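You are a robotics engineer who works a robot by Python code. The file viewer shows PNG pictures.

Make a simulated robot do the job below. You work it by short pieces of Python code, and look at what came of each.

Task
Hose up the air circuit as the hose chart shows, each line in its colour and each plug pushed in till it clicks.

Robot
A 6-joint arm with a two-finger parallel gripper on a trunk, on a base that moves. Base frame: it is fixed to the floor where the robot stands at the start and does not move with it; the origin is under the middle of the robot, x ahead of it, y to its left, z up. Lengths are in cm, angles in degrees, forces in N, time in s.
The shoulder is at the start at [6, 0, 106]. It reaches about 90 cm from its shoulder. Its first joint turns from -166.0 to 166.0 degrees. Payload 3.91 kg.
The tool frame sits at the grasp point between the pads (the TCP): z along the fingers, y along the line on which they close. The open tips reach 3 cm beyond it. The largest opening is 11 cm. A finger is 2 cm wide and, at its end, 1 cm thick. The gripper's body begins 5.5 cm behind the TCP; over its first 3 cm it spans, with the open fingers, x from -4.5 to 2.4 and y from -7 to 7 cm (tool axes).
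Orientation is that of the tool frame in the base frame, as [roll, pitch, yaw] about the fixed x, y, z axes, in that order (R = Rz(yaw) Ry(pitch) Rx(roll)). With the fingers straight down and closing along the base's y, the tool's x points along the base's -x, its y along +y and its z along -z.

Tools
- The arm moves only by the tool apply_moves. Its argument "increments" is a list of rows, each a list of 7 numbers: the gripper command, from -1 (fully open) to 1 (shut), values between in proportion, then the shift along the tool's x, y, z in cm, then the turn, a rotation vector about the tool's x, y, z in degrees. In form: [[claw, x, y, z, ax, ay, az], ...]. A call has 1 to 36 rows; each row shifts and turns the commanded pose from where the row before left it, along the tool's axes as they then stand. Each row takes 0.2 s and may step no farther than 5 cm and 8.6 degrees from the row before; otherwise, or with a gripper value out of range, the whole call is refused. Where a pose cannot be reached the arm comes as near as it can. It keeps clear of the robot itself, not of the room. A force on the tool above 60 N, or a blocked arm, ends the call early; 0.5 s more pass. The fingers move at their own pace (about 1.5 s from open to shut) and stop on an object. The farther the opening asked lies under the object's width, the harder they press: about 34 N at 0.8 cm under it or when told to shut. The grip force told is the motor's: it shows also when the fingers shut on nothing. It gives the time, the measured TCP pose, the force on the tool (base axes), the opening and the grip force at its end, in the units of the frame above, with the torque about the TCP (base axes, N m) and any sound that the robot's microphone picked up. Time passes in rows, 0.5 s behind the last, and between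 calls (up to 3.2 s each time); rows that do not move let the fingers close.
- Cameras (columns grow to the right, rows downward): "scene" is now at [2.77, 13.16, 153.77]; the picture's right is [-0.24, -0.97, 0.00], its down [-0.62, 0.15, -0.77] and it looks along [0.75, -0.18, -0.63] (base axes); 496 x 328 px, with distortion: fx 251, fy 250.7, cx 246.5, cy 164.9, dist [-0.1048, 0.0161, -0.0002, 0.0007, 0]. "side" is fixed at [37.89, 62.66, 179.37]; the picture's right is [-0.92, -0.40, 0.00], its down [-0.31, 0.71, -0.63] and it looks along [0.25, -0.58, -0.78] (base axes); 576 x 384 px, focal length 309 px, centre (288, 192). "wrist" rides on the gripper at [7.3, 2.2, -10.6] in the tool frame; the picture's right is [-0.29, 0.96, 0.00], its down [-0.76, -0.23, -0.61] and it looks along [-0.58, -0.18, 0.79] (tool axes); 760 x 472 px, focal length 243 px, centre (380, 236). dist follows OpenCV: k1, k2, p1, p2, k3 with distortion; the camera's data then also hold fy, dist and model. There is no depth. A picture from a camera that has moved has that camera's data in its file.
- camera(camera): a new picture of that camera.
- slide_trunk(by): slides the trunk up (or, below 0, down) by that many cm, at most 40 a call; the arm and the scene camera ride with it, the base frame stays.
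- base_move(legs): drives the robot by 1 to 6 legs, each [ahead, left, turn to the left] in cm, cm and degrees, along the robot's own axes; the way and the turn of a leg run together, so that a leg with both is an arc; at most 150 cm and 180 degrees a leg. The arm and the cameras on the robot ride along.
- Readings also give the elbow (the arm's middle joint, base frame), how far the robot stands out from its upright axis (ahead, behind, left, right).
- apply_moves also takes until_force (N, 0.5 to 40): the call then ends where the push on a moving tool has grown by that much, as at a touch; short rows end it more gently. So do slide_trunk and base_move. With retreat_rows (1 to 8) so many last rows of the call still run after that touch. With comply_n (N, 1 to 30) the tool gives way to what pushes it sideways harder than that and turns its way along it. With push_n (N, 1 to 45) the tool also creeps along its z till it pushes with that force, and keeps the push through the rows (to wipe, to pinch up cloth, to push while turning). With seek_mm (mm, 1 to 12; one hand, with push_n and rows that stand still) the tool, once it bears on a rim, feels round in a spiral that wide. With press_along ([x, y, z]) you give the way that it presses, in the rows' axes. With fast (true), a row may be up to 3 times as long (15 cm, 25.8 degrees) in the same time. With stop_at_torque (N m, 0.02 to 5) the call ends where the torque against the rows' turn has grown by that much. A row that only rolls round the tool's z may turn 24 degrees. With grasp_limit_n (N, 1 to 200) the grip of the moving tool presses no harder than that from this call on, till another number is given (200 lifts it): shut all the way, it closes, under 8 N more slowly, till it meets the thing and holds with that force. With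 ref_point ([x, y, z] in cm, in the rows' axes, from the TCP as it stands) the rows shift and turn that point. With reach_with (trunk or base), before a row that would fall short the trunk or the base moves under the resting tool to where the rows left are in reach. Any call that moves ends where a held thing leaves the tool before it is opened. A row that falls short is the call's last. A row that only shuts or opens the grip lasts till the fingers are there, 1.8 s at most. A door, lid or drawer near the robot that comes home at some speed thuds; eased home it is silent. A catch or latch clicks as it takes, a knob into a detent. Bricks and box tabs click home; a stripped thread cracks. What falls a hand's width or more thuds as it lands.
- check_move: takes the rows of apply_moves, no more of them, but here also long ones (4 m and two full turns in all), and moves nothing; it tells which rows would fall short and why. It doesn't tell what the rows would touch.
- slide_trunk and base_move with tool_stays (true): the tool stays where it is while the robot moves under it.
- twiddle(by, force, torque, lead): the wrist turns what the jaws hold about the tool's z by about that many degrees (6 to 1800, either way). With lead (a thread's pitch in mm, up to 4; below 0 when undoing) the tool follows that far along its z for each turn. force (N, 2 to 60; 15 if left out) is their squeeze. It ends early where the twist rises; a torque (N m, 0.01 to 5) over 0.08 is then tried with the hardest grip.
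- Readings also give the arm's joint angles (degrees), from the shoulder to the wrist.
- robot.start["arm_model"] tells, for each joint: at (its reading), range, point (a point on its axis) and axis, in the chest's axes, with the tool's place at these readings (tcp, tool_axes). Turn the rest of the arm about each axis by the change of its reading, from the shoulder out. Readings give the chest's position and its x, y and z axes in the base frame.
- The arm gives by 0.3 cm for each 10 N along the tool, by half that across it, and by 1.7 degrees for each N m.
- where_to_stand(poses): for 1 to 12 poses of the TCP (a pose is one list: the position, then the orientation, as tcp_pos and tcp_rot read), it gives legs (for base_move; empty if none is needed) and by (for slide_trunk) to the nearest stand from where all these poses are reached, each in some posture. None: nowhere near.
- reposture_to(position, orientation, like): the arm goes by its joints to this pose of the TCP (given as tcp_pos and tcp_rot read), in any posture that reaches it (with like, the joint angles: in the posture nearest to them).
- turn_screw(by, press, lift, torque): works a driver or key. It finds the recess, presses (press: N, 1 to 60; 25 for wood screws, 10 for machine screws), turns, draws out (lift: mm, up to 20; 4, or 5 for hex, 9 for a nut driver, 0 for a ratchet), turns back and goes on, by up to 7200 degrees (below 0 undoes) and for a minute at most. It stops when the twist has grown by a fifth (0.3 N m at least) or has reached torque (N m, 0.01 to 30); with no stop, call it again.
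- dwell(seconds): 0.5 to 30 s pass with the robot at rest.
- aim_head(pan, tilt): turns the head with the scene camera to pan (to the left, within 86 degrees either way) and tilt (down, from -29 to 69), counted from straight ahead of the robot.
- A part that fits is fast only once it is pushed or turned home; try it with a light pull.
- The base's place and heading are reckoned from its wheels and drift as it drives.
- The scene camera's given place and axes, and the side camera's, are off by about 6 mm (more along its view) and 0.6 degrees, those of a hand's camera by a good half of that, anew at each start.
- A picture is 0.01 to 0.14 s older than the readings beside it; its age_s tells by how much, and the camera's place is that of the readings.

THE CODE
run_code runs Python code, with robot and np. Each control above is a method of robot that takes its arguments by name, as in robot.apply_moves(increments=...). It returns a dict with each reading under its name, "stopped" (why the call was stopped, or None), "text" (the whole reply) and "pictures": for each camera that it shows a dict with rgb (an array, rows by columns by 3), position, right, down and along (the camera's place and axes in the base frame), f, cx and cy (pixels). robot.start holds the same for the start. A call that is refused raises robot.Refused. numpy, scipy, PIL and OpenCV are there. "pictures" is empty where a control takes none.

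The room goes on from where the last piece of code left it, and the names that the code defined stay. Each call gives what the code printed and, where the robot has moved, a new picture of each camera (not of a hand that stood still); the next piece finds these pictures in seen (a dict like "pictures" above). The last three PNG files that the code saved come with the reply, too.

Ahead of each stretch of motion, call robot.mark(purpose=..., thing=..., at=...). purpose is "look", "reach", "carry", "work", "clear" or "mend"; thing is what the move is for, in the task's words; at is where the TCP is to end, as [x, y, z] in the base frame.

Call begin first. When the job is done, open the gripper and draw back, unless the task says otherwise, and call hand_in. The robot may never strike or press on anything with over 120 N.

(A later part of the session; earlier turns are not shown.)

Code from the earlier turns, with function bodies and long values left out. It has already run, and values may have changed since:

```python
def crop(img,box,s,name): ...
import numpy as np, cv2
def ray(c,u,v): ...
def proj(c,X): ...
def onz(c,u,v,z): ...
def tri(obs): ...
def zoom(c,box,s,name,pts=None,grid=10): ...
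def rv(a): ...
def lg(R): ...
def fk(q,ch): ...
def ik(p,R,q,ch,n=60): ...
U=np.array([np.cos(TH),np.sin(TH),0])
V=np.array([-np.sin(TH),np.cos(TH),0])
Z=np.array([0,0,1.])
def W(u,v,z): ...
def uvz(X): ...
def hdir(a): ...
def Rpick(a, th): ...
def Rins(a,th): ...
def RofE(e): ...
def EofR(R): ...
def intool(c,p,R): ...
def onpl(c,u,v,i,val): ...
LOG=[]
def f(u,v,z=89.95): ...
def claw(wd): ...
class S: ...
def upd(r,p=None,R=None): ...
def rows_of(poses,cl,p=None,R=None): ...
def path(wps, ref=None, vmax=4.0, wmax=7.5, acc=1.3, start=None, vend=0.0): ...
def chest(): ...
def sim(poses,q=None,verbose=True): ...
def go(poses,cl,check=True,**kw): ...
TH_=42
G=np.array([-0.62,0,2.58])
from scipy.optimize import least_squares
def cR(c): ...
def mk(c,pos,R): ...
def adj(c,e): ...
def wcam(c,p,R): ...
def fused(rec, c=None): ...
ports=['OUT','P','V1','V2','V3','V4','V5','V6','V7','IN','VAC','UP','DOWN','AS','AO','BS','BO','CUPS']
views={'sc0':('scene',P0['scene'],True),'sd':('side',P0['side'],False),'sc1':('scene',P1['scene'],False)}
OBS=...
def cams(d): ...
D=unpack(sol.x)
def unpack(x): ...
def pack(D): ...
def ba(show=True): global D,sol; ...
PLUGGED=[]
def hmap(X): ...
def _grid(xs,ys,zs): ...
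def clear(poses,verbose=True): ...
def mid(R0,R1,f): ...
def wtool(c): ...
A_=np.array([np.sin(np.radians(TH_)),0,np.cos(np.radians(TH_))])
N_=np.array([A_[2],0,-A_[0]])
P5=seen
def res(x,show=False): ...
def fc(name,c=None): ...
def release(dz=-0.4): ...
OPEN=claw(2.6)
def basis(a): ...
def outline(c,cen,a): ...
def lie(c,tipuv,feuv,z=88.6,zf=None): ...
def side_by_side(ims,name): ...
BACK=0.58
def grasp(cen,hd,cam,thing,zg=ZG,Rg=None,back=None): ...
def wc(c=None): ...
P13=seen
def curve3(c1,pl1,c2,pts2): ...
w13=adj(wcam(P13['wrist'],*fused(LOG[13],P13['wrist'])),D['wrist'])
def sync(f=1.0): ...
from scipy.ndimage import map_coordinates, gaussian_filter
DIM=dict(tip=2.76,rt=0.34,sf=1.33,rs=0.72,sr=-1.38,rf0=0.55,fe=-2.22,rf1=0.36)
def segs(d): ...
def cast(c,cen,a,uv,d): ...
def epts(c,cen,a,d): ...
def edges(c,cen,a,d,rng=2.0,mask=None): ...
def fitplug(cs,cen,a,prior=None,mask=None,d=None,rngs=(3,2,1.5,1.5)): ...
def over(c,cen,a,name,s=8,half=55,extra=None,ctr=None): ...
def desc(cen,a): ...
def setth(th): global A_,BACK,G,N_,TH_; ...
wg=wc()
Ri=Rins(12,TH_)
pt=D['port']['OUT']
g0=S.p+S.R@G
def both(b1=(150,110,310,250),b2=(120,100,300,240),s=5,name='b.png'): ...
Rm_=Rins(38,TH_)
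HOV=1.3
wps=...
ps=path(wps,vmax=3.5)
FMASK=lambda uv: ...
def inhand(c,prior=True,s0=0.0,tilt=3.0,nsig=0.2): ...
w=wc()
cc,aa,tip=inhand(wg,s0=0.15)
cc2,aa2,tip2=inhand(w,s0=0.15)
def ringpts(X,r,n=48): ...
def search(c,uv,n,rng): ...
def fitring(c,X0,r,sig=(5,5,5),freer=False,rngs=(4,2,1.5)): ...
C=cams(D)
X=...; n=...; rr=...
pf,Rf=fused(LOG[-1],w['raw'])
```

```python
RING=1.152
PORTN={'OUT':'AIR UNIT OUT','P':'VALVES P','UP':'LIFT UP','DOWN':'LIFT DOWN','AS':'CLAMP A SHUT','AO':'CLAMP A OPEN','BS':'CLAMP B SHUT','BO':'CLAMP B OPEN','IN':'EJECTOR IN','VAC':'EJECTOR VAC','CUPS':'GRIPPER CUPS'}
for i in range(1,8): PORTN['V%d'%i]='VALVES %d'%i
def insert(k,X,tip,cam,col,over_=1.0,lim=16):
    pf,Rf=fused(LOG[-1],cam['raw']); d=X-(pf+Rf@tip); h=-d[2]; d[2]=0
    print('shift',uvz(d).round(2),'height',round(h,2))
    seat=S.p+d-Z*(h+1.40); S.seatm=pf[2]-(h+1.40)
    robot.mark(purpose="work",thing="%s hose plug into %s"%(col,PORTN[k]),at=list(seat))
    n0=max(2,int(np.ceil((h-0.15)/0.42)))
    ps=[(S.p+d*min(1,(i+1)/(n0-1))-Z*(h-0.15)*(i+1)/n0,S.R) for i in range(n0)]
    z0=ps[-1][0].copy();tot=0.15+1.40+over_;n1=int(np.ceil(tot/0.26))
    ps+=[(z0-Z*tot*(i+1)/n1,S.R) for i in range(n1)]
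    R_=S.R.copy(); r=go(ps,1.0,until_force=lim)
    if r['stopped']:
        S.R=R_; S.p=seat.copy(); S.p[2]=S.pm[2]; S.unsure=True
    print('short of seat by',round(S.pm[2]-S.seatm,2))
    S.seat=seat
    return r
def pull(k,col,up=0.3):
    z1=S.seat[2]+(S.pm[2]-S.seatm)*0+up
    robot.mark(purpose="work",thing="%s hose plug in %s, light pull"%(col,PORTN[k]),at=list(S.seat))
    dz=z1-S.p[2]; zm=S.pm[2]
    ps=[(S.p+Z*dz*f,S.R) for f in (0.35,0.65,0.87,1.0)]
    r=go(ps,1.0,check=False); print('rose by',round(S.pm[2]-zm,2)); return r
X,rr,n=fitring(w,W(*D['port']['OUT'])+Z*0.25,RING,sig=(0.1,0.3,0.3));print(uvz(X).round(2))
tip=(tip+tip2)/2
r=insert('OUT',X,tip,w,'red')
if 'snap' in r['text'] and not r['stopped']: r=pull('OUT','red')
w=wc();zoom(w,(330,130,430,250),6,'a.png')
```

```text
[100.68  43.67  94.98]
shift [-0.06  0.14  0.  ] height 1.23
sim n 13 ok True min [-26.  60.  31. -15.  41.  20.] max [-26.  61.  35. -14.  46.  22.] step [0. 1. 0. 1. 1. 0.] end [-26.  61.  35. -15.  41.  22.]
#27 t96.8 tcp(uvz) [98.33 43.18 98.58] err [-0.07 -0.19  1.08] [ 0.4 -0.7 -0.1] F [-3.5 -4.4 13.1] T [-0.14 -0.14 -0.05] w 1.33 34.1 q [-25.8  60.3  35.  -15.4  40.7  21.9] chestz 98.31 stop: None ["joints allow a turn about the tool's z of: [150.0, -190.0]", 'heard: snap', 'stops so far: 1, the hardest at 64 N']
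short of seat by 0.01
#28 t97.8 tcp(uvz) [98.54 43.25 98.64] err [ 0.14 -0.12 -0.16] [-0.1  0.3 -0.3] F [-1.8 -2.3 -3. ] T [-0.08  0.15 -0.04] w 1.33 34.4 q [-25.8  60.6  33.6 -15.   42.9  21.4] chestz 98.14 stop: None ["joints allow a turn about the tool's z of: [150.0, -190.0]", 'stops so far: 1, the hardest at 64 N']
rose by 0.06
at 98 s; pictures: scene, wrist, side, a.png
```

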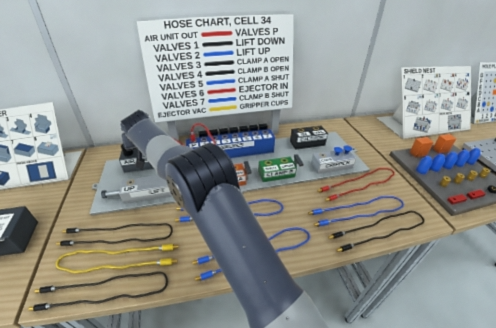

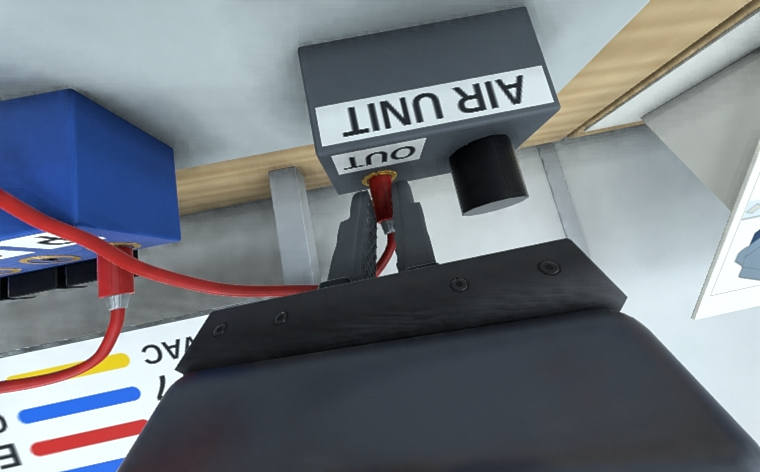

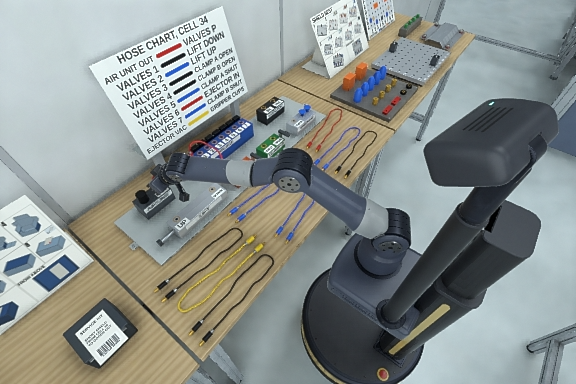

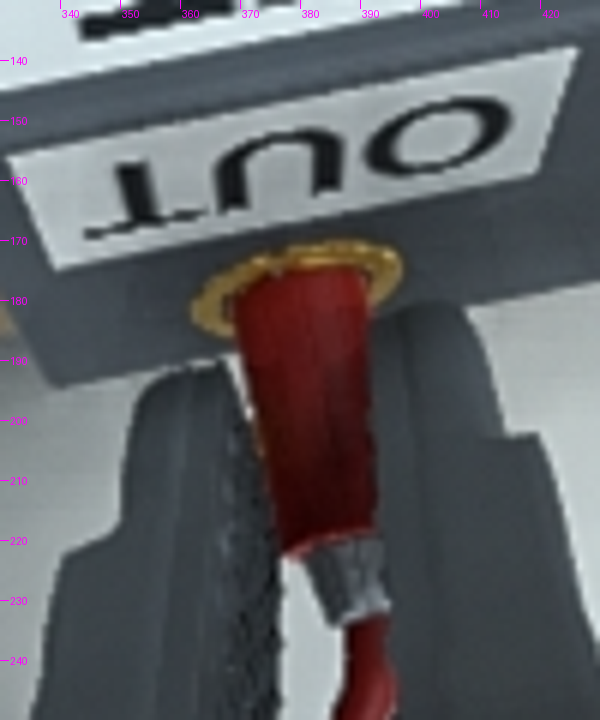

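```python
PLUGGED.append('OUT')
def leave(k,nxt,hd,thing,via=(),th=42,hov=3.5,back=4.0,dry=False,vmax=4.0):
    # let go of the seated plug, draw back along the fingers and go on over the next plug
    p_=S.seat.copy();R_=S.R.copy();g0=p_+R_@G;Gold=G.copy()
    Rg=Rpick(hd,th);g=nxt-BACK*hdir(hd)
    wps=[(g0-R_[:,2]*back,R_)]+[(p,mid(R_,Rg,f)) for p,f in via]+[(g+Z*hov,Rg)]
    ps=path(wps,start=(p_,R_),vmax=vmax);clear(ps[1:]);ok,_=sim(ps)
    if dry: return ps
    assert ok
    robot.mark(purpose="clear",thing="hose plug in %s, let go"%PORTN[k],at=list(p_))
    go([(p_,R_),(p_,R_)],OPEN,check=False)
    robot.mark(purpose="reach",thing=thing,at=list(ps[-1][0]))
    r=go(ps,OPEN); setth(th); return r
def look(cen,hd,name='a.png',z=88.68,flat=2.0):
    global w
    w=wc()
    pr=lambda cc,aa: np.array([(cc[2]-z)/0.08,aa[2]/np.radians(flat)])
    pu,pv=proj(w,cen)
    cc,aa,rms,E=fitplug(w,cen,hdir(hd),prior=pr,rngs=(7,5,3,2,1.5,1.5),mask=OMASK)
    print(desc(cc,aa),'rms',round(rms,2),'n',E[0][0].sum())
    c2,a2,rms,E=fitplug(w,cc,aa,rngs=(1.5,1.5),mask=OMASK); print(' free:',desc(c2,a2),'rms',round(rms,2))
    over(w,cc,aa,name,s=6)
    return cc,float(np.degrees(np.arctan2(aa@V,aa@U)))
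OMASK=lambda uv: (uv[:,1]<176)|((uv[:,0]<400.5+(uv[:,1]-180)*0.13)&(uv[:,0]>np.minimum(369,359+(uv[:,1]-192)*0.4)))
nx=W(*D['plug']['k1a'][:2],88.68)
r=leave('OUT',nx,85,"black hose, first plug",via=[(W(88,50,106),0.35),(W(76,62,99),0.9)])
cen,hd=look(nx,85)
both()
```

```text
clear [('body', 7.2, 20), ('cam', 7.7, 0), ('fing', 3.0, 0)]
sim n 22 ok True min [-38.  49.  23. -16.  42.  21.] max [-26.  61.  58.  50.  79. 107.] step [2. 5. 5. 6. 7. 6.] end [-38.  52.  58.  50.  45. 104.]
#29 t98.7 tcp(uvz) [98.59 43.29 98.49] err [ 0.19 -0.08 -0.01] [ 0.1 -0.1 -0.3] F [ 0.2 -0.  -0.8] T [ 0.02 -0.05  0.  ] w 2.62 0.2 q [-25.9  60.6  33.8 -15.1  42.1  21.7] chestz 98.16 stop: None ["joints allow a turn about the tool's z of: [150.0, -190.0]", 'stops so far: 1, the hardest at 64 N']
sim n 22 ok True min [-38.  49.  23. -16.  42.  22.] max [-26.  61.  58.  51.  79. 107.] step [2. 5. 5. 6. 7. 6.] end [-38.  52.  58.  51.  45. 104.]
#30 t103.5 tcp(uvz) [73.97 62.55 94.57] err [ 0.11 -0.19  0.2 ] [ 0.4  0.2 -0.3] F [-0.  -0.4 -0.4] T [-0.02 -0.   -0.01] w 2.62 0.0 q [-37.5  52.3  58.5  51.2  44.6 103.2] chestz 98.16 stop: None ["joints allow a turn about the tool's z of: [70.0, -270.0]", 'stops so far: 1, the hardest at 64 N']
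G [-0.62  0.    2.58] BACK 0.57
centre [74.01 64.59 88.65] heading 84.3 tilt(tip down) 0.0 rms 0.51 n 84
 free: centre [73.99 64.64 88.51] heading 84.1 tilt(tip down) -1.3 rms 0.5
at 104 s; pictures: scene, wrist, side, a.png, b.png
```

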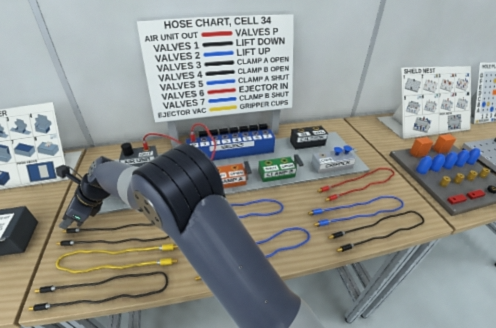

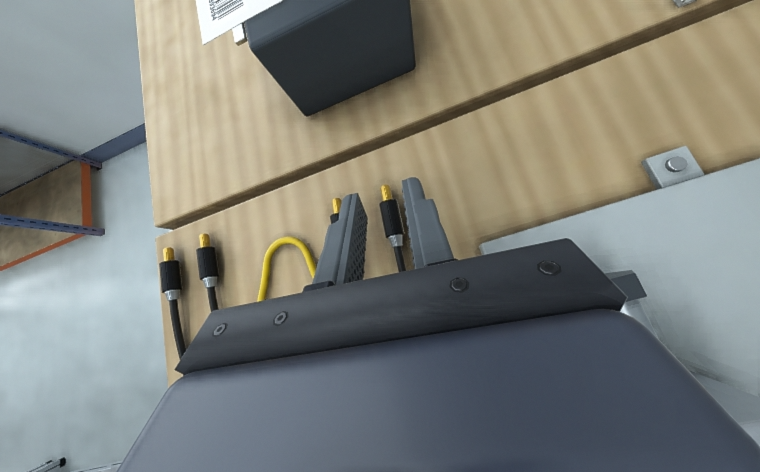

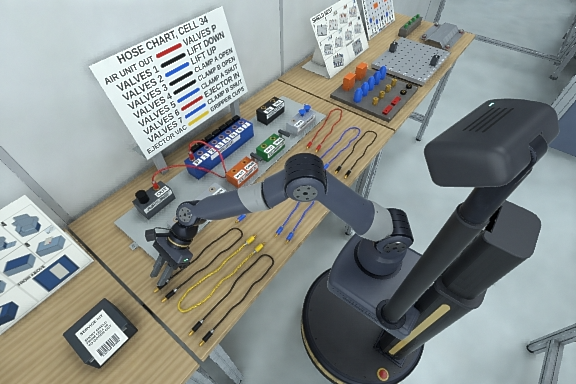

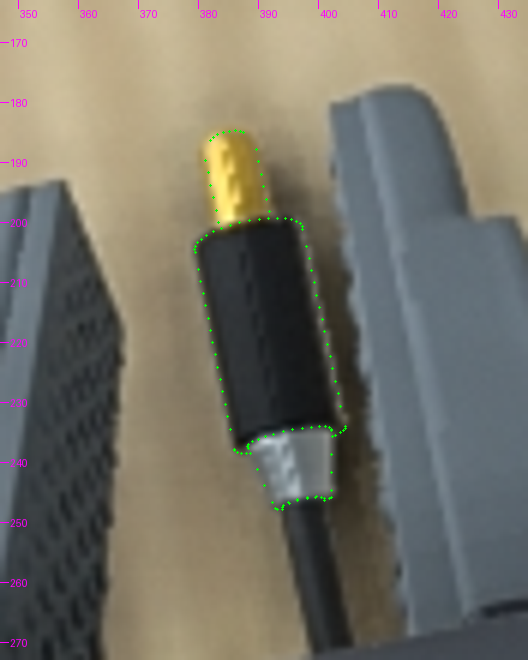

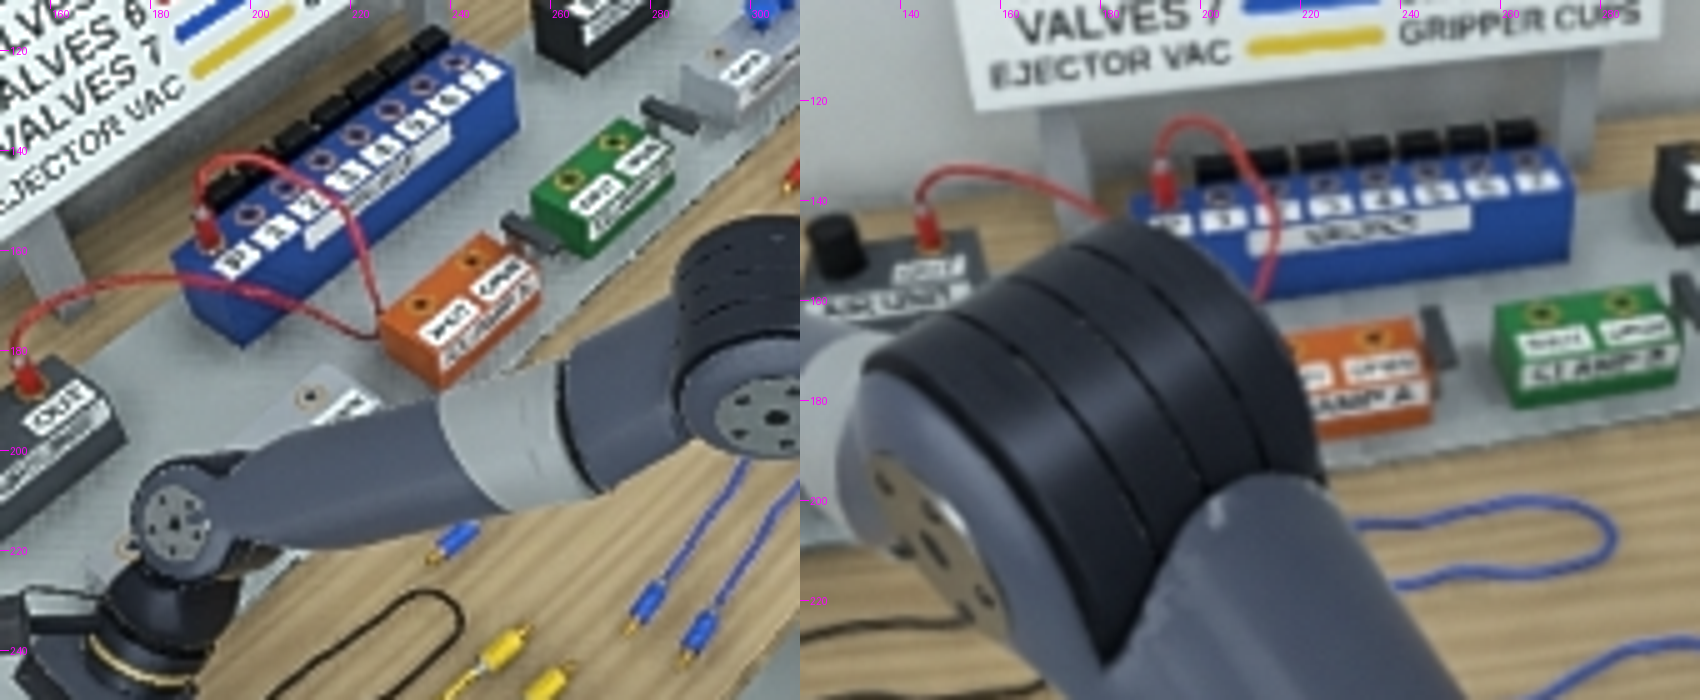

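```python
sd_=fc('side');sc_=fc('scene')
_=curve3(sd_,[(190,151),(190,146),(193,142),(198,140.7),(206,142),(214,147),(220,154),(224,166),(226.3,174),(224,177.3)],sc_,[(192.3,130),(195,125),(199,124),(206,129),(212,138),(215,146),(214,154),(211.5,159.5)])
_=curve3(sd_,[(153,181),(154,175),(160,170),(170,167),(185,166),(198,168),(210,173),(220,177),(224,177.3)],sc_,[(144.5,138),(148,134.5),(155,134),(165,136),(174,140),(181,143.5)])
```

```text
(192.3, 130) [100.27  26.84 100.27] [0.0, 0.0] [190. 150.]
(195, 125) [100.24  25.69 102.12] [0.0, 0.0] [191. 144.]
(199, 124) [ 93.28  24.41 106.29] [0.0, 0.0] [205. 142.]
(206, 129) [ 94.71  22.36 103.35] [0.0, 0.0] [208. 143.]
(212, 138) [113.42  19.43  87.42] [0.01, 0.01] [190. 149.]
(215, 146) [92.56 20.1  97.77] [0.03, 0.03] [219. 153.]
(214, 154) [90.93 20.83 95.69] [0.04, 0.04] [222. 160.]
(211.5, 159.5) [89.16 21.91 94.99] [0.03, 0.03] [224. 165.]
(144.5, 138) [ 76.08  37.63 114.13] [0.0, 0.0] [206. 171.]
(148, 134.5) [100.52  41.83 100.5 ] [0.01, 0.01] [156. 174.]
(155, 134) [ 85.53  36.79 109.23] [0.0, 0.0] [190. 167.]
(165, 136) [99.55 36.24 99.67] [0.0, 0.0] [171. 167.]
(174, 140) [98.3  33.42 98.41] [0.0, 0.0] [181. 166.]
(181, 143.5) [98.34 31.32 96.61] [0.0, 0.0] [187. 166.]
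at 104 s; pictures: none, as the robot has not moved
```

```python
ZG=88.5
def grasp(cen,hd,cam,thing,zg=88.62,Rg=None):
    # zg: where the grasp point should read
    pf,Rf=fused(LOG[-1],cam['raw'])
    Rg=Rpick(hd,TH_) if Rg is None else Rg
    g=cen-BACK*hdir(hd); g[2]=zg
    g=g+0.75*((S.p+S.R@G)-(pf+Rf@G))
    Rg=mid(Rg,S.R@Rf.T@Rg,0.6)
    h=(S.p+S.R@G)[2]-g[2]
    ps=path([(g+Z*h*0.45,Rg),(g,Rg)],vmax=2.0,acc=0.9,wmax=6)
    clear(ps)
    robot.mark(purpose="reach",thing=thing,at=list(ps[-1][0]))
    ps=ps+[ps[-1],ps[-1]]
    r=go(ps,[OPEN]*(len(ps)-1)+[1.0])
    global wg,IH
    wg=wc();pf,Rf=fused(LOG[-1],wg['raw']);print('G',uvz(pf+Rf@G).round(2))
    assert 1.2<r['gripper_width']<1.5
    IH=inhand(wg)
    return r
PZ={k:D['port'][k][2]+0.27 for k in ports}
def PX(k): return W(D['port'][k][0],D['port'][k][1],PZ[k])
def carry(k,yaw,via,col,hov=1.3,lift=6,dry=False,vmax=4.0,f0=0.1,**kw):
    Ri=Rins(yaw,TH_);g0=S.p+S.R@G
    end=PX(k)+Z*hov-Ri@(IH[2]-G)
    wps=[(g0+Z*lift,mid(S.R,Ri,f0))]+[(p,mid(S.R,Ri,f)) for p,f in via]+[(end,Ri)]
    ps=path(wps,vmax=vmax);clear(ps[2:]);ok,_=sim(ps)
    if dry: return ps
    robot.mark(purpose="carry",thing="%s hose plug to %s"%(col,PORTN[k]),at=list(ps[-1][0]))
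    r=go(ps,1.0,**kw)
    aim(k); return r
def aim(k):
    global w,X,TIP
    w=wc();cc,aa,tip=inhand(w,s0=(IH[0]-G)@A_-BACK)
    TIP=(tip+IH[2])/2; TIP[1]=0.04+0.3*TIP[1]
    X,rr,n=fitring(w,PX(k),RING,sig=(0.12,0.3,0.3),rngs=(5,3,2,1.5))
    pf,Rf=fused(LOG[-1],w['raw'])
    print('port',uvz(X).round(2),'vs map',uvz(X-PX(k)).round(2),'n',n,'tip',uvz(pf+Rf@TIP).round(2))
    over(wtool(w),cc,aa,'a.png',s=6,half=65,ctr=(380,178),extra=proj(w,ringpts(X,RING,12)))
r=grasp(cen,hd,w,"black hose, first plug")
r=carry('DOWN',0,[(W(77,50,105),0.55),(W(83.5,35,103),0.95)],'black')
both()
```

```text
clear [('body', 3.5, 3), ('cam', 13.7, 3), ('fing', -0.6, 3)]
sim n 6 ok True min [-38.  52.  58.  51.  41.  99.] max [-38.  55.  60.  54.  45. 103.] step [0. 1. 1. 1. 1. 2.] end [-38.  55.  60.  54.  41.  99.]
#31 t105.1 tcp(uvz) [73.81 62.58 90.84] err [ 0.15 -0.07  0.17] [ 0.2 -0.2 -0.3] F [-0.4  0.4  0.2] T [ 0.03  0.04 -0.02] w 1.35 33.9 q [-37.6  54.7  60.6  54.5  41.2  98.4] chestz 98.15 stop: None ['mean force: [-0.08, 0.26, 0.19]', "joints allow a turn about the tool's z of: [70.0, -270.0]", 'stops so far: 1, the hardest at 64 N']
G [74.04 64.03 88.67]
in hand: centre s 0.64 n -0.11 | tip s 3.40 n -0.06 y 0.06 | tilt 1.1 yaw 0.6 rms 0.36
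clear [('body', 10.1, 0), ('cam', 12.3, 17), ('fing', 3.5, 17)]
sim n 20 ok True min [-40.  29.  43. -31.  32.  45.] max [-24.  55.  80.  54.  72. 108.] step [3. 2. 4. 8. 7. 6.] end [-24.  32.  80. -31.  32.  46.]
sim n 20 ok True min [-40.  29.  43. -31.  32.  45.] max [-24.  55.  80.  54.  72. 108.] step [3. 2. 4. 8. 7. 6.] end [-24.  32.  80. -31.  32.  46.]
#32 t109.5 tcp(uvz) [83.47 31.55 99.9 ] err [ 0.15 -0.14  0.14] [ 0.2 -0.2 -0.1] F [0.1 0.5 0.3] T [-0.02  0.   -0.01] w 1.35 34.1 q [-24.1  31.9  80.5 -31.3  31.9  46.1] chestz 98.16 stop: None ["joints allow a turn about the tool's z of: [120.0, -220.0]", 'stops so far: 1, the hardest at 64 N']
in hand: centre s 0.64 n -0.13 | tip s 3.40 n -0.05 y 0.06 | tilt 1.8 yaw 1.1 rms 0.39
port [85.97 31.66 93.48] vs map [ 0.4  -0.1  -0.07] n 48 tip [85.78 31.65 95.13]
at 110 s; pictures: scene, wrist, side, a.png, b.png
```

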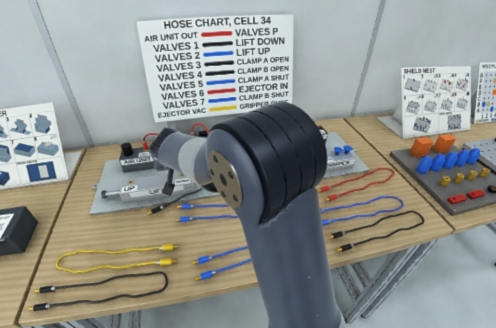

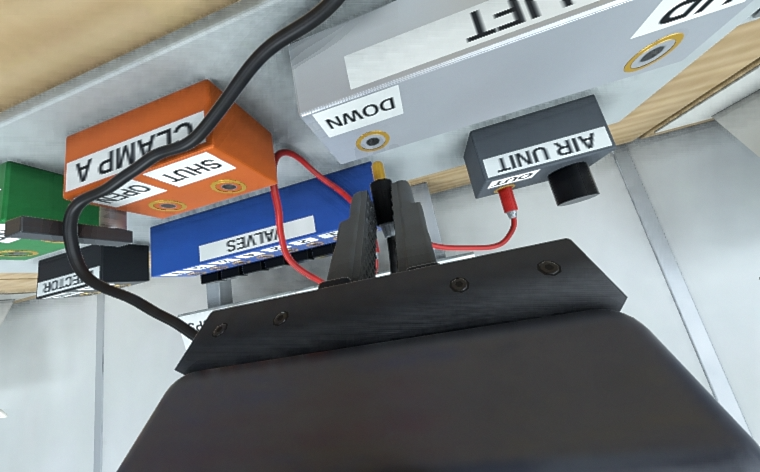

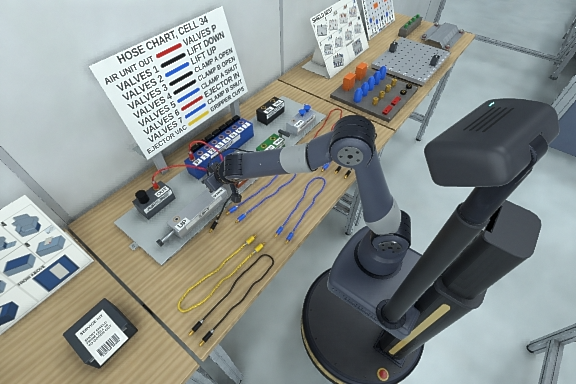

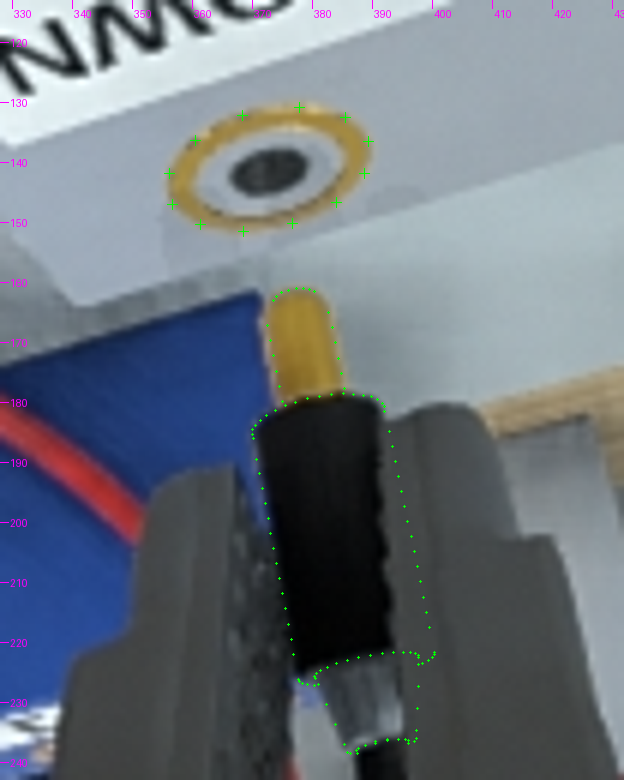

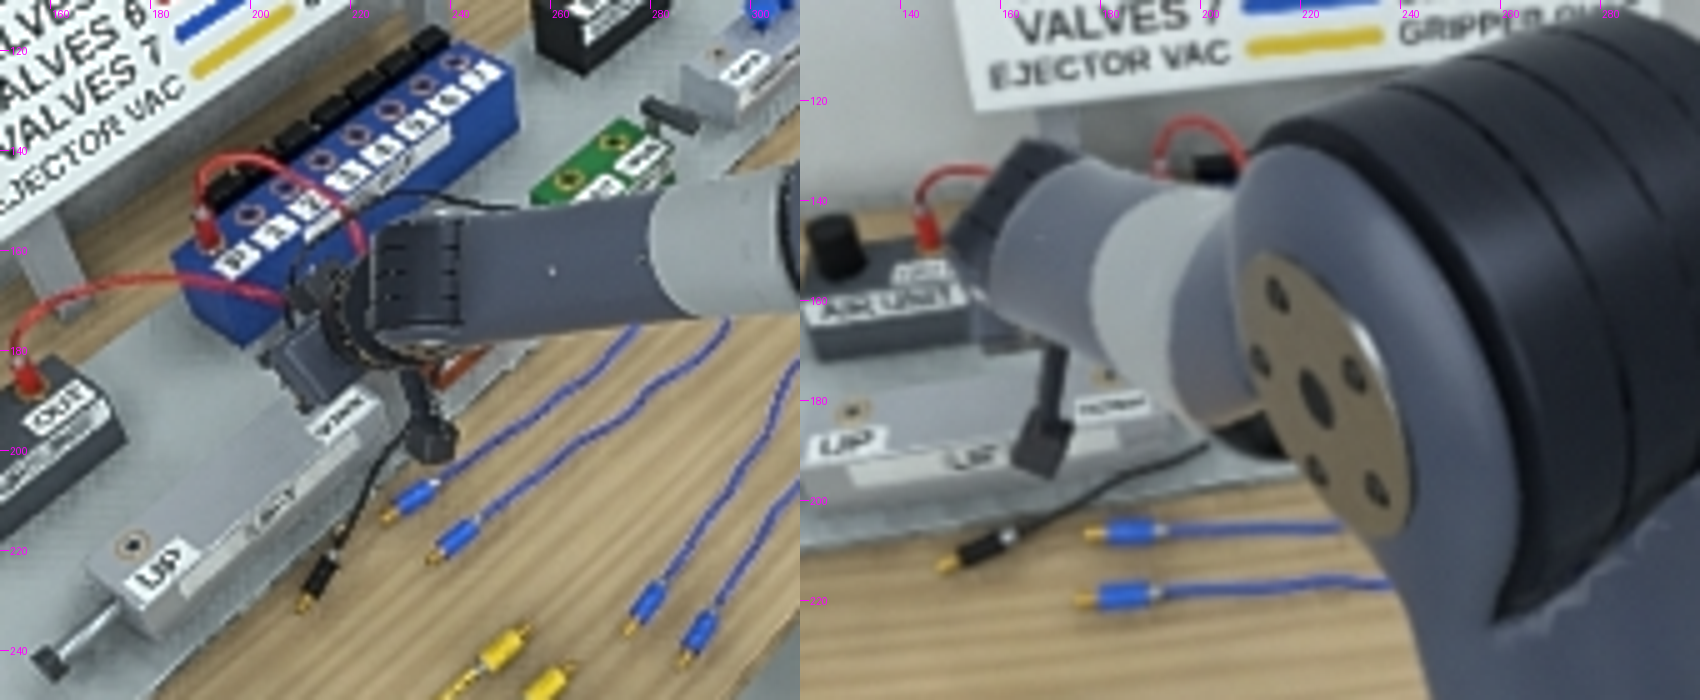

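```python
P32=seen
import glob
print(sorted(glob.glob('pics/*'))[-12:])
def addview(name,c,rec,ks,sg=0.3):
    nom=wcam(c,*fused(rec,c)); views[name]=('wrist',nom,False); cc=adj(nom,D['wrist'])
    for k in ks:
        X,rr,n=fitring(cc,PX(k),RING,sig=(1,1,1),rngs=(6,4,2,1.5))
        uv=proj(cc,X); print(name,k,uv.round(1),uvz(X).round(2),n)
        if n>=40: OBS.append((name,k,0,*uv,sg))
addview('w13',P13['wrist'],LOG[13],['DOWN','AO','OUT','V1','V2','V4','V5','V6','V7'])
addview('w32',P32['wrist'],LOG[32],['DOWN','UP','AS','AO'])
ba(False)
for k in ports: print(k,D['port'][k].round(2))
```

```text
['pics/125_wrist.json', 'pics/125_wrist.png', 'pics/126_side.json', 'pics/126_side.png', 'pics/127_scene.json', 'pics/127_scene.png', 'pics/128_scene.json', 'pics/128_scene.png', 'pics/128_side.json', 'pics/128_side.png', 'pics/128_wrist.json', 'pics/128_wrist.png']
w13 DOWN [206.9  39.5] [85.83 31.33 92.91] 48
w13 AO [ 33.8 111.5] [85.55 14.88 93.48] 0
w13 OUT [401.3 148.6] [100.06  43.58  95.46] 48
w13 V1 [249.2 200.7] [100.05  23.58  96.36] 48
w13 V2 [223.8 208.2] [100.19  19.73  96.22] 48
w13 V4 [175.4 222.8] [100.57  11.69  95.88] 42
w13 V5 [152.7 229.3] [100.36   8.22  96.02] 48
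w13 V6 [130.6 235.8] [100.48   4.25  95.89] 48
w13 V7 [109.1 242.2] [100.43   0.52  95.91] 48
w32 DOWN [372.9 142. ] [86.   31.65 93.47] 48
w32 UP [652.1  54.1] [86.07 47.97 93.47] 48
w32 AS [230.6 185.8] [80.9  24.92 96.59] 16
w32 AO [172.5 199. ] [85.8  15.23 93.05] 15
42.79832034896762 498
wrist [-0.27 -0.15  0.21 -0.81  0.21  0.02]
scene [-0.18  0.24  0.09  0.08 -0.06 -0.46]
side [-0.18  0.7   0.43 -0.23 -0.2   0.07]
drift [ 0.16  0.01 -0.01]
zp 88.79
fw 0.98
fz 2.94
st 2.78
sf -2.26
{'sc0': [np.float64(0.01), np.float64(0.01), np.float64(0.01), np.float64(0.0), np.float64(0.01), np.float64(0.0)], 'sd': [np.float64(-0.0), np.float64(0.0), np.float64(0.0), np.float64(-0.0), np.float64(-0.0), np.float64(0.0)], 'sc1': [np.float64(-0.01), np.float64(-0.01), np.float64(-0.01), np.float64(0.0), np.float64(-0.02), np.float64(-0.01)], 'w0': [np.float64(0.01), np.float64(0.01), np.float64(-0.0), np.float64(-0.0), np.float64(0.02), np.float64(0.0)], 'w1': [np.float64(-0.02), np.float64(0.03), np.float64(0.01), np.float64(-0.01), np.float64(-0.01), np.float64(0.0)], 'w2': [np.float64(0.05), np.float64(-0.0), np.float64(-0.12), np.float64(0.02), np.float64(0.04), np.float64(0.03)], 'w3': [np.float64(-0.02), np.float64(-0.02), np.float64(-0.07), np.float64(-0.0), np.float64(0.01), np.float64(-0.02)], 'w5': [np.float64(0.01), np.float64(-0.07), np.float64(-0.01), np.float64(0.01), np.float64(-0.02), np.float64(-0.0)], 'w13': [np.float64(0.03), np.float64(-0.02), np.float64(-0.03), np.float64(-0.0), np.float64(-0.01), np.float64(-0.0)], 'w32': [np.float64(-0.08), np.float64(-0.14), np.float64(-0.01), np.float64(0.02), np.float64(-0.02), np.float64(-0.01)]}
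OUT [100.6   43.61  95.01]
P [100.58  26.86  95.99]
V1 [100.56  23.05  95.99]
V2 [100.54  19.24  95.99]
V3 [100.52  15.44  95.99]
V4 [100.51  11.63  95.99]
V5 [100.49   7.83  95.98]
V6 [100.48   4.03  95.98]
V7 [100.47   0.22  95.98]
IN [100.53 -14.3   95.12]
VAC [100.61 -20.86  94.99]
UP [85.64 47.67 93.55]
DOWN [85.53 31.65 93.58]
AS [85.54 20.44 93.56]
AO [85.47 14.85 93.55]
BS [85.46  3.47 93.57]
BO [85.43 -2.23 93.56]
CUPS [ 85.19 -16.28  93.76]
at 110 s; pictures: none, as the robot has not moved
```

```python
PZ={k:D['port'][k][2] for k in ports}
print('first plug:');inhand(P5['wrist'])
IH=inhand(wg)
def aim(k,pic=True):
    global w,X,TIP
    w=wc();cc,aa,tip=inhand(w,s0=(IH[0]-G)@A_-BACK)
    TIP=(tip+IH[2])/2; TIP[1]=0.04+0.3*TIP[1]
    TIP=TIP-N_*0.5*((TIP-G)@N_-0.08)
    X,rr,n=fitring(w,PX(k),RING,sig=(0.004,0.3,0.3),rngs=(5,3,2,1.5),freer=True)
    pf,Rf=fused(LOG[-1],w['raw'])
    print('port',uvz(X).round(2),'vs map',uvz(X-PX(k)).round(2),'r',round(rr,3),'n',n,'tip',uvz(pf+Rf@TIP).round(2),'G',uvz(pf+Rf@G).round(2))
    over(wtool(w),cc,aa,'a.png' if pic else None,s=6,half=65,ctr=(380,178),extra=proj(w,ringpts(X,rr,12)))
aim('DOWN',False)
```

```text
first plug:
in hand: centre s 0.54 n 0.05 | tip s 3.30 n 0.14 y 0.00 | tilt 1.9 yaw -0.0 rms 0.43
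in hand: centre s 0.55 n 0.04 | tip s 3.31 n 0.08 y 0.07 | tilt 0.8 yaw 0.5 rms 0.33
in hand: centre s 0.57 n -0.04 | tip s 3.33 n 0.06 y 0.06 | tilt 1.9 yaw 1.1 rms 0.40
port [85.53 31.71 93.77] vs map [0.   0.05 0.18] r 1.126 n 48 tip [85.66 31.65 95.21] G [85.72 31.58 98.53]
at 110 s; pictures: none, as the robot has not moved
```

```python
def seat(k,col,**kw):
    r=insert(k,X,TIP-0.05*N_,w,col,**kw)
    if 'snap' in r['text'] and not r['stopped']:
        r=pull(k,col,up=0.35); 
        if k not in PLUGGED: PLUGGED.append(k)
    c=wc();zoom(c,(330,130,430,250),4,'a.png')
    return r
r=seat('DOWN','black',over_=0.8)
both(b1=(170,130,290,250),b2=(120,140,240,240),s=7)
```

```text
shift [-0.18  0.05  0.  ] height 1.44
sim n 14 ok True min [-24.  32.  80. -37.  28.  46.] max [-24.  35.  83. -31.  32.  53.] step [0. 0. 0. 1. 0. 1.] end [-24.  35.  83. -37.  28.  53.]
#33 t112.8 tcp(uvz) [83.29 31.56 96.95] err [ 0.14 -0.19  0.84] [ 0.3 -1.2 -0. ] F [ 0.1 -1.6 14.8] T [-0.09 -0.26 -0.01] w 1.35 33.7 q [-24.4  34.1  83.4 -38.   27.3  53.5] chestz 98.31 stop: None ["joints allow a turn about the tool's z of: [120.0, -220.0]", 'heard: snap', 'stops so far: 1, the hardest at 64 N']
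short of seat by -0.23
#34 t113.7 tcp(uvz) [83.31 31.57 97.02] err [ 0.16 -0.17 -0.24] [ 0.2 -0.1 -0.2] F [ 2.6  1.5 -6.4] T [ 0.05 -0.01  0.04] w 1.35 33.8 q [-24.2  33.9  82.8 -35.3  28.3  50.9] chestz 98.27 stop: None ["joints allow a turn about the tool's z of: [120.0, -220.0]", 'stops so far: 1, the hardest at 64 N']
rose by 0.07
at 114 s; pictures: scene, wrist, side, a.png, b.png
```

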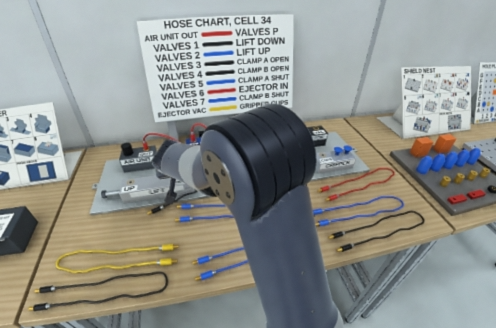

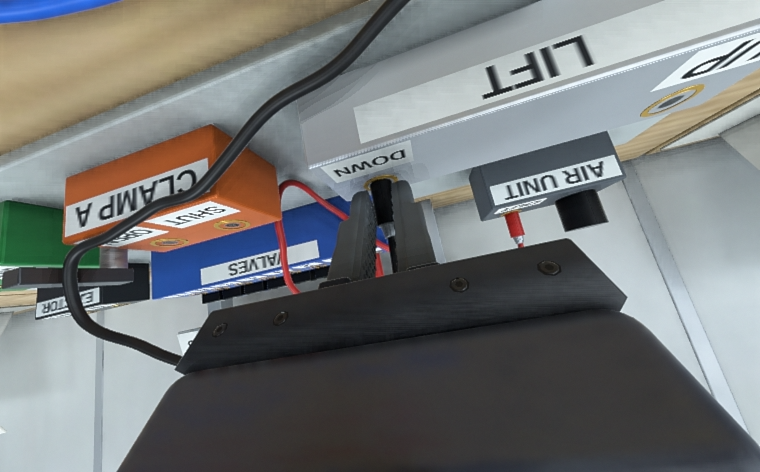

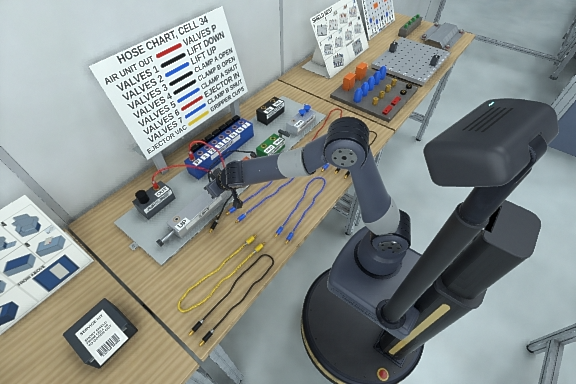

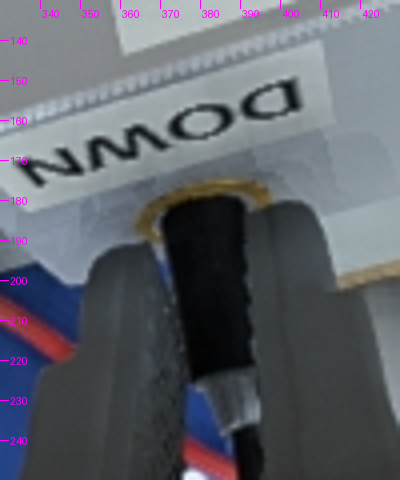

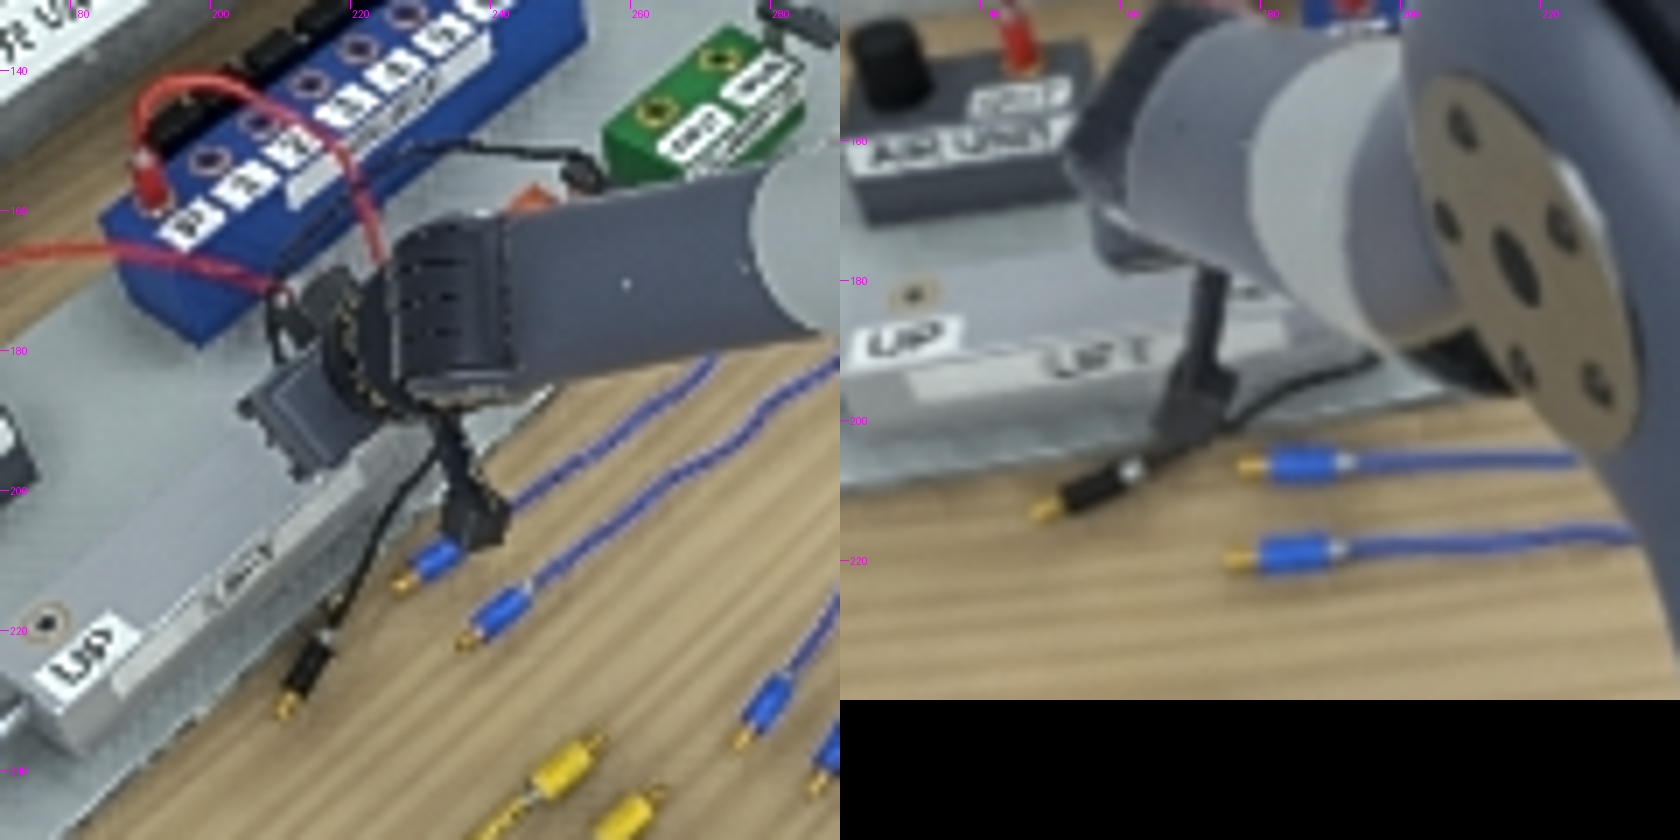

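```python
def hmap(X):
    u,v,z=X.T; h=np.full(len(u),88.05)
    def box(u0,u1,v0,v1,zz):
        m=(u>u0)&(u<u1)&(v>v0)&(v<v1); h[m]=np.maximum(h[m],zz)
    box(79.5,106,-30,61,88.8)
    box(82.3,87.5,28.5,51,93.6); box(83.5,86,51,56.5,92.3); box(81.3,87.5,12,23.5,93.6); box(81.3,87.5,-5,6.5,93.6); box(81.3,87.5,-27,-12.5,93.8)
    box(79.4,85,10.5,12.2,96.1); box(79.4,85,-6.5,-4.8,96.1); box(82,87,-26,-19,97.3)
    box(96.7,103,-2.5,29.5,96); box(102.3,106,-2,25,98); box(96.5,103,40,53,95); box(98,102.5,48,52.5,98.6); box(96.5,103,-24,-10,95.1)
    for k in PLUGGED:
        pu,pv,pz=D['port'][k]; box(pu-0.8,pu+0.8,pv-0.8,pv+0.8,pz+3.8)
    m=(u>107)&(v>-14)&(v<40); h[m]=np.maximum(h[m],np.minimum(134,101+(u[m]-107)*3.6))
    return h
def far(sdp,scp=None):
    sd_=fc('side');sc_=fc('scene')
    if scp:
        A,e1=tri([(sd_,*sdp[0]),(sc_,*scp[0])]);B,e2=tri([(sd_,*sdp[1]),(sc_,*scp[1])]);print('tri',uvz(A).round(2),uvz(B).round(2),e1,e2)
    A=onz(sd_,*sdp[0],88.75);B=onz(sd_,*sdp[1],88.85);a=(A-B)/np.linalg.norm(A-B);cen=(A+B)/2-0.25*a
    print('side',desc(cen,a),round(np.linalg.norm(A-B),2))
    if scp:
        A=onz(sc_,*scp[0],88.75);B=onz(sc_,*scp[1],88.85);a2=(A-B)/np.linalg.norm(A-B);c2=(A+B)/2-0.25*a2
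        print('scene',desc(c2,a2),round(np.linalg.norm(A-B),2)); cen=(cen+c2)/2;a=a+a2
    cen[2]=88.78
    return cen,float(np.degrees(np.arctan2(a@V,a@U)))
nx,hd=far([(210,232),(217,220)],[(147.7,213.5),(163,206.7)])
for th in (42,46,50,55):
    setth(th);R_=Rpick(hd,th);print(th,clear([(nx-BACK*hdir(hd)-Z*0.15-R_@G,R_)],False))
setth(42)
```

```text
tri [76.16 43.03 88.6 ] [77.34 38.42 89.26] [0.06, 0.06] [0.08, 0.08]
side centre [76.99 40.39 88.8 ] heading 107.7 tilt(tip down) 1.1 5.07
scene centre [76.88 40.53 88.81] heading 110.6 tilt(tip down) 1.2 4.78
G [-0.62  0.    2.58] BACK 0.57
42 [('body', -1.4, 0), ('cam', 8.8, 0), ('fing', 0.0, 0)]
G [-0.59  0.    2.61] BACK 0.59
46 [('body', -0.8, 0), ('cam', 9.2, 0), ('fing', 0.0, 0)]
G [-0.56  0.    2.63] BACK 0.6
50 [('body', -0.1, 0), ('cam', 11.1, 0), ('fing', 0.0, 0)]
G [-0.51  0.    2.66] BACK 0.6
55 [('body', 0.7, 0), ('cam', 14.4, 0), ('fing', 0.0, 0)]
G [-0.62  0.    2.58] BACK 0.57
at 114 s; pictures: none, as the robot has not moved
```

```python
ZT=88.06
def look(cen,hd,name='a.png',flat=5.0,tilt0=0.0,zt=None):
    global w,PL
    zt=ZT if zt is None else zt
    w=wc()
    pr=lambda cc,aa: np.array([(cc[2]-1.33*abs(aa[2])-0.72-zt)/0.08,(aa[2]+np.radians(tilt0))/np.radians(flat)])
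    cc,aa,rms,E=fitplug(w,cen,hdir(hd),prior=pr,rngs=(7,5,3,2,1.5,1.5),mask=OMASK)
    print(desc(cc,aa),'rms',round(rms,2),'n',E[0][0].sum())
    c2,a2,rms,E=fitplug(w,cc,aa,rngs=(1.5,1.5),mask=OMASK); print(' free:',desc(c2,a2),'rms',round(rms,2))
    over(w,cc,aa,name,s=6); PL=(cc,aa)
    return cc,float(np.degrees(np.arctan2(aa@V,aa@U)))
def leave(k,nxt,hd,thing,via=(),th=42,hov=3.5,back=4.0,dry=False,vmax=4.0):
    p_=S.seat.copy();R_=S.R.copy();Gold=G.copy();thold=TH_
    setth(th);g0=p_+R_@G
    Rg=Rpick(hd,th);g=nxt-BACK*hdir(hd)
    wps=[(g0-R_[:,2]*back,R_)]+[(p,mid(R_,Rg,f)) for p,f in via]+[(g+Z*hov,Rg)]
    ps=path(wps,start=(p_,R_),vmax=vmax);clear(ps[1:]);ok,_=sim(ps)
    if dry: return ps
    assert ok
    robot.mark(purpose="clear",thing="hose plug in %s, let go"%PORTN[k],at=list(p_))
    go([(p_,R_),(p_,R_)],OPEN,check=False)
    robot.mark(purpose="reach",thing=thing,at=list(ps[-1][0]))
    r=go(ps,OPEN); return r
r=leave('DOWN',nx,104,"black hose, second plug",via=[(W(78.5,37,101),0.5),(W(77,39.7,97),0.92)],th=57)
cen,hd=look(nx,108,tilt0=5)
both(b1=(170,130,290,250),b2=(120,120,270,240),s=6)
```

```text
G [-0.48  0.    2.66] BACK 0.6
clear [('body', 4.7, 16), ('cam', 12.2, 0), ('fing', 2.6, 0)]
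sim n 18 ok True min [-28.  27.  57. -36.  28.  50.] max [-16.  46.  85.  35.  78.  82.] step [1. 3. 4. 7. 7. 4.] end [-16.  46.  62.  35.  73.  82.]
#35 t115.0 tcp(uvz) [83.19 31.62 96.95] err [ 0.04 -0.13  0.04] [ 0.4 -0.   0. ] F [-0.2 -0.4  0.2] T [ 0.01  0.01 -0.03] w 2.67 0.1 q [-24.3  34.   82.8 -35.4  28.4  51. ] chestz 98.27 stop: None ["joints allow a turn about the tool's z of: [120.0, -220.0]", 'stops so far: 1, the hardest at 64 N']
sim n 18 ok True min [-28.  27.  57. -36.  28.  50.] max [-16.  46.  85.  35.  78.  82.] step [1. 3. 4. 7. 7. 4.] end [-16.  46.  62.  35.  73.  82.]
#36 t119.1 tcp(uvz) [77.45 38.8  94.77] err [ 0.12 -0.07 -0.01] [ 0.2  0.  -0.2] F [-1.1  0.2  0.5] T [-0.01 -0.    0.01] w 2.67 0.1 q [-16.3  46.3  62.3  34.9  72.8  81.8] chestz 98.28 stop: None ["joints allow a turn about the tool's z of: [90.0, -250.0]", 'stops so far: 1, the hardest at 64 N']
centre [76.81 40.39 88.81] heading 102.8 tilt(tip down) 4.6 rms 0.53 n 97
 free: centre [76.8  40.39 88.75] heading 102.7 tilt(tip down) 4.3 rms 0.52
at 119 s; pictures: scene, wrist, side, a.png, b.png
```

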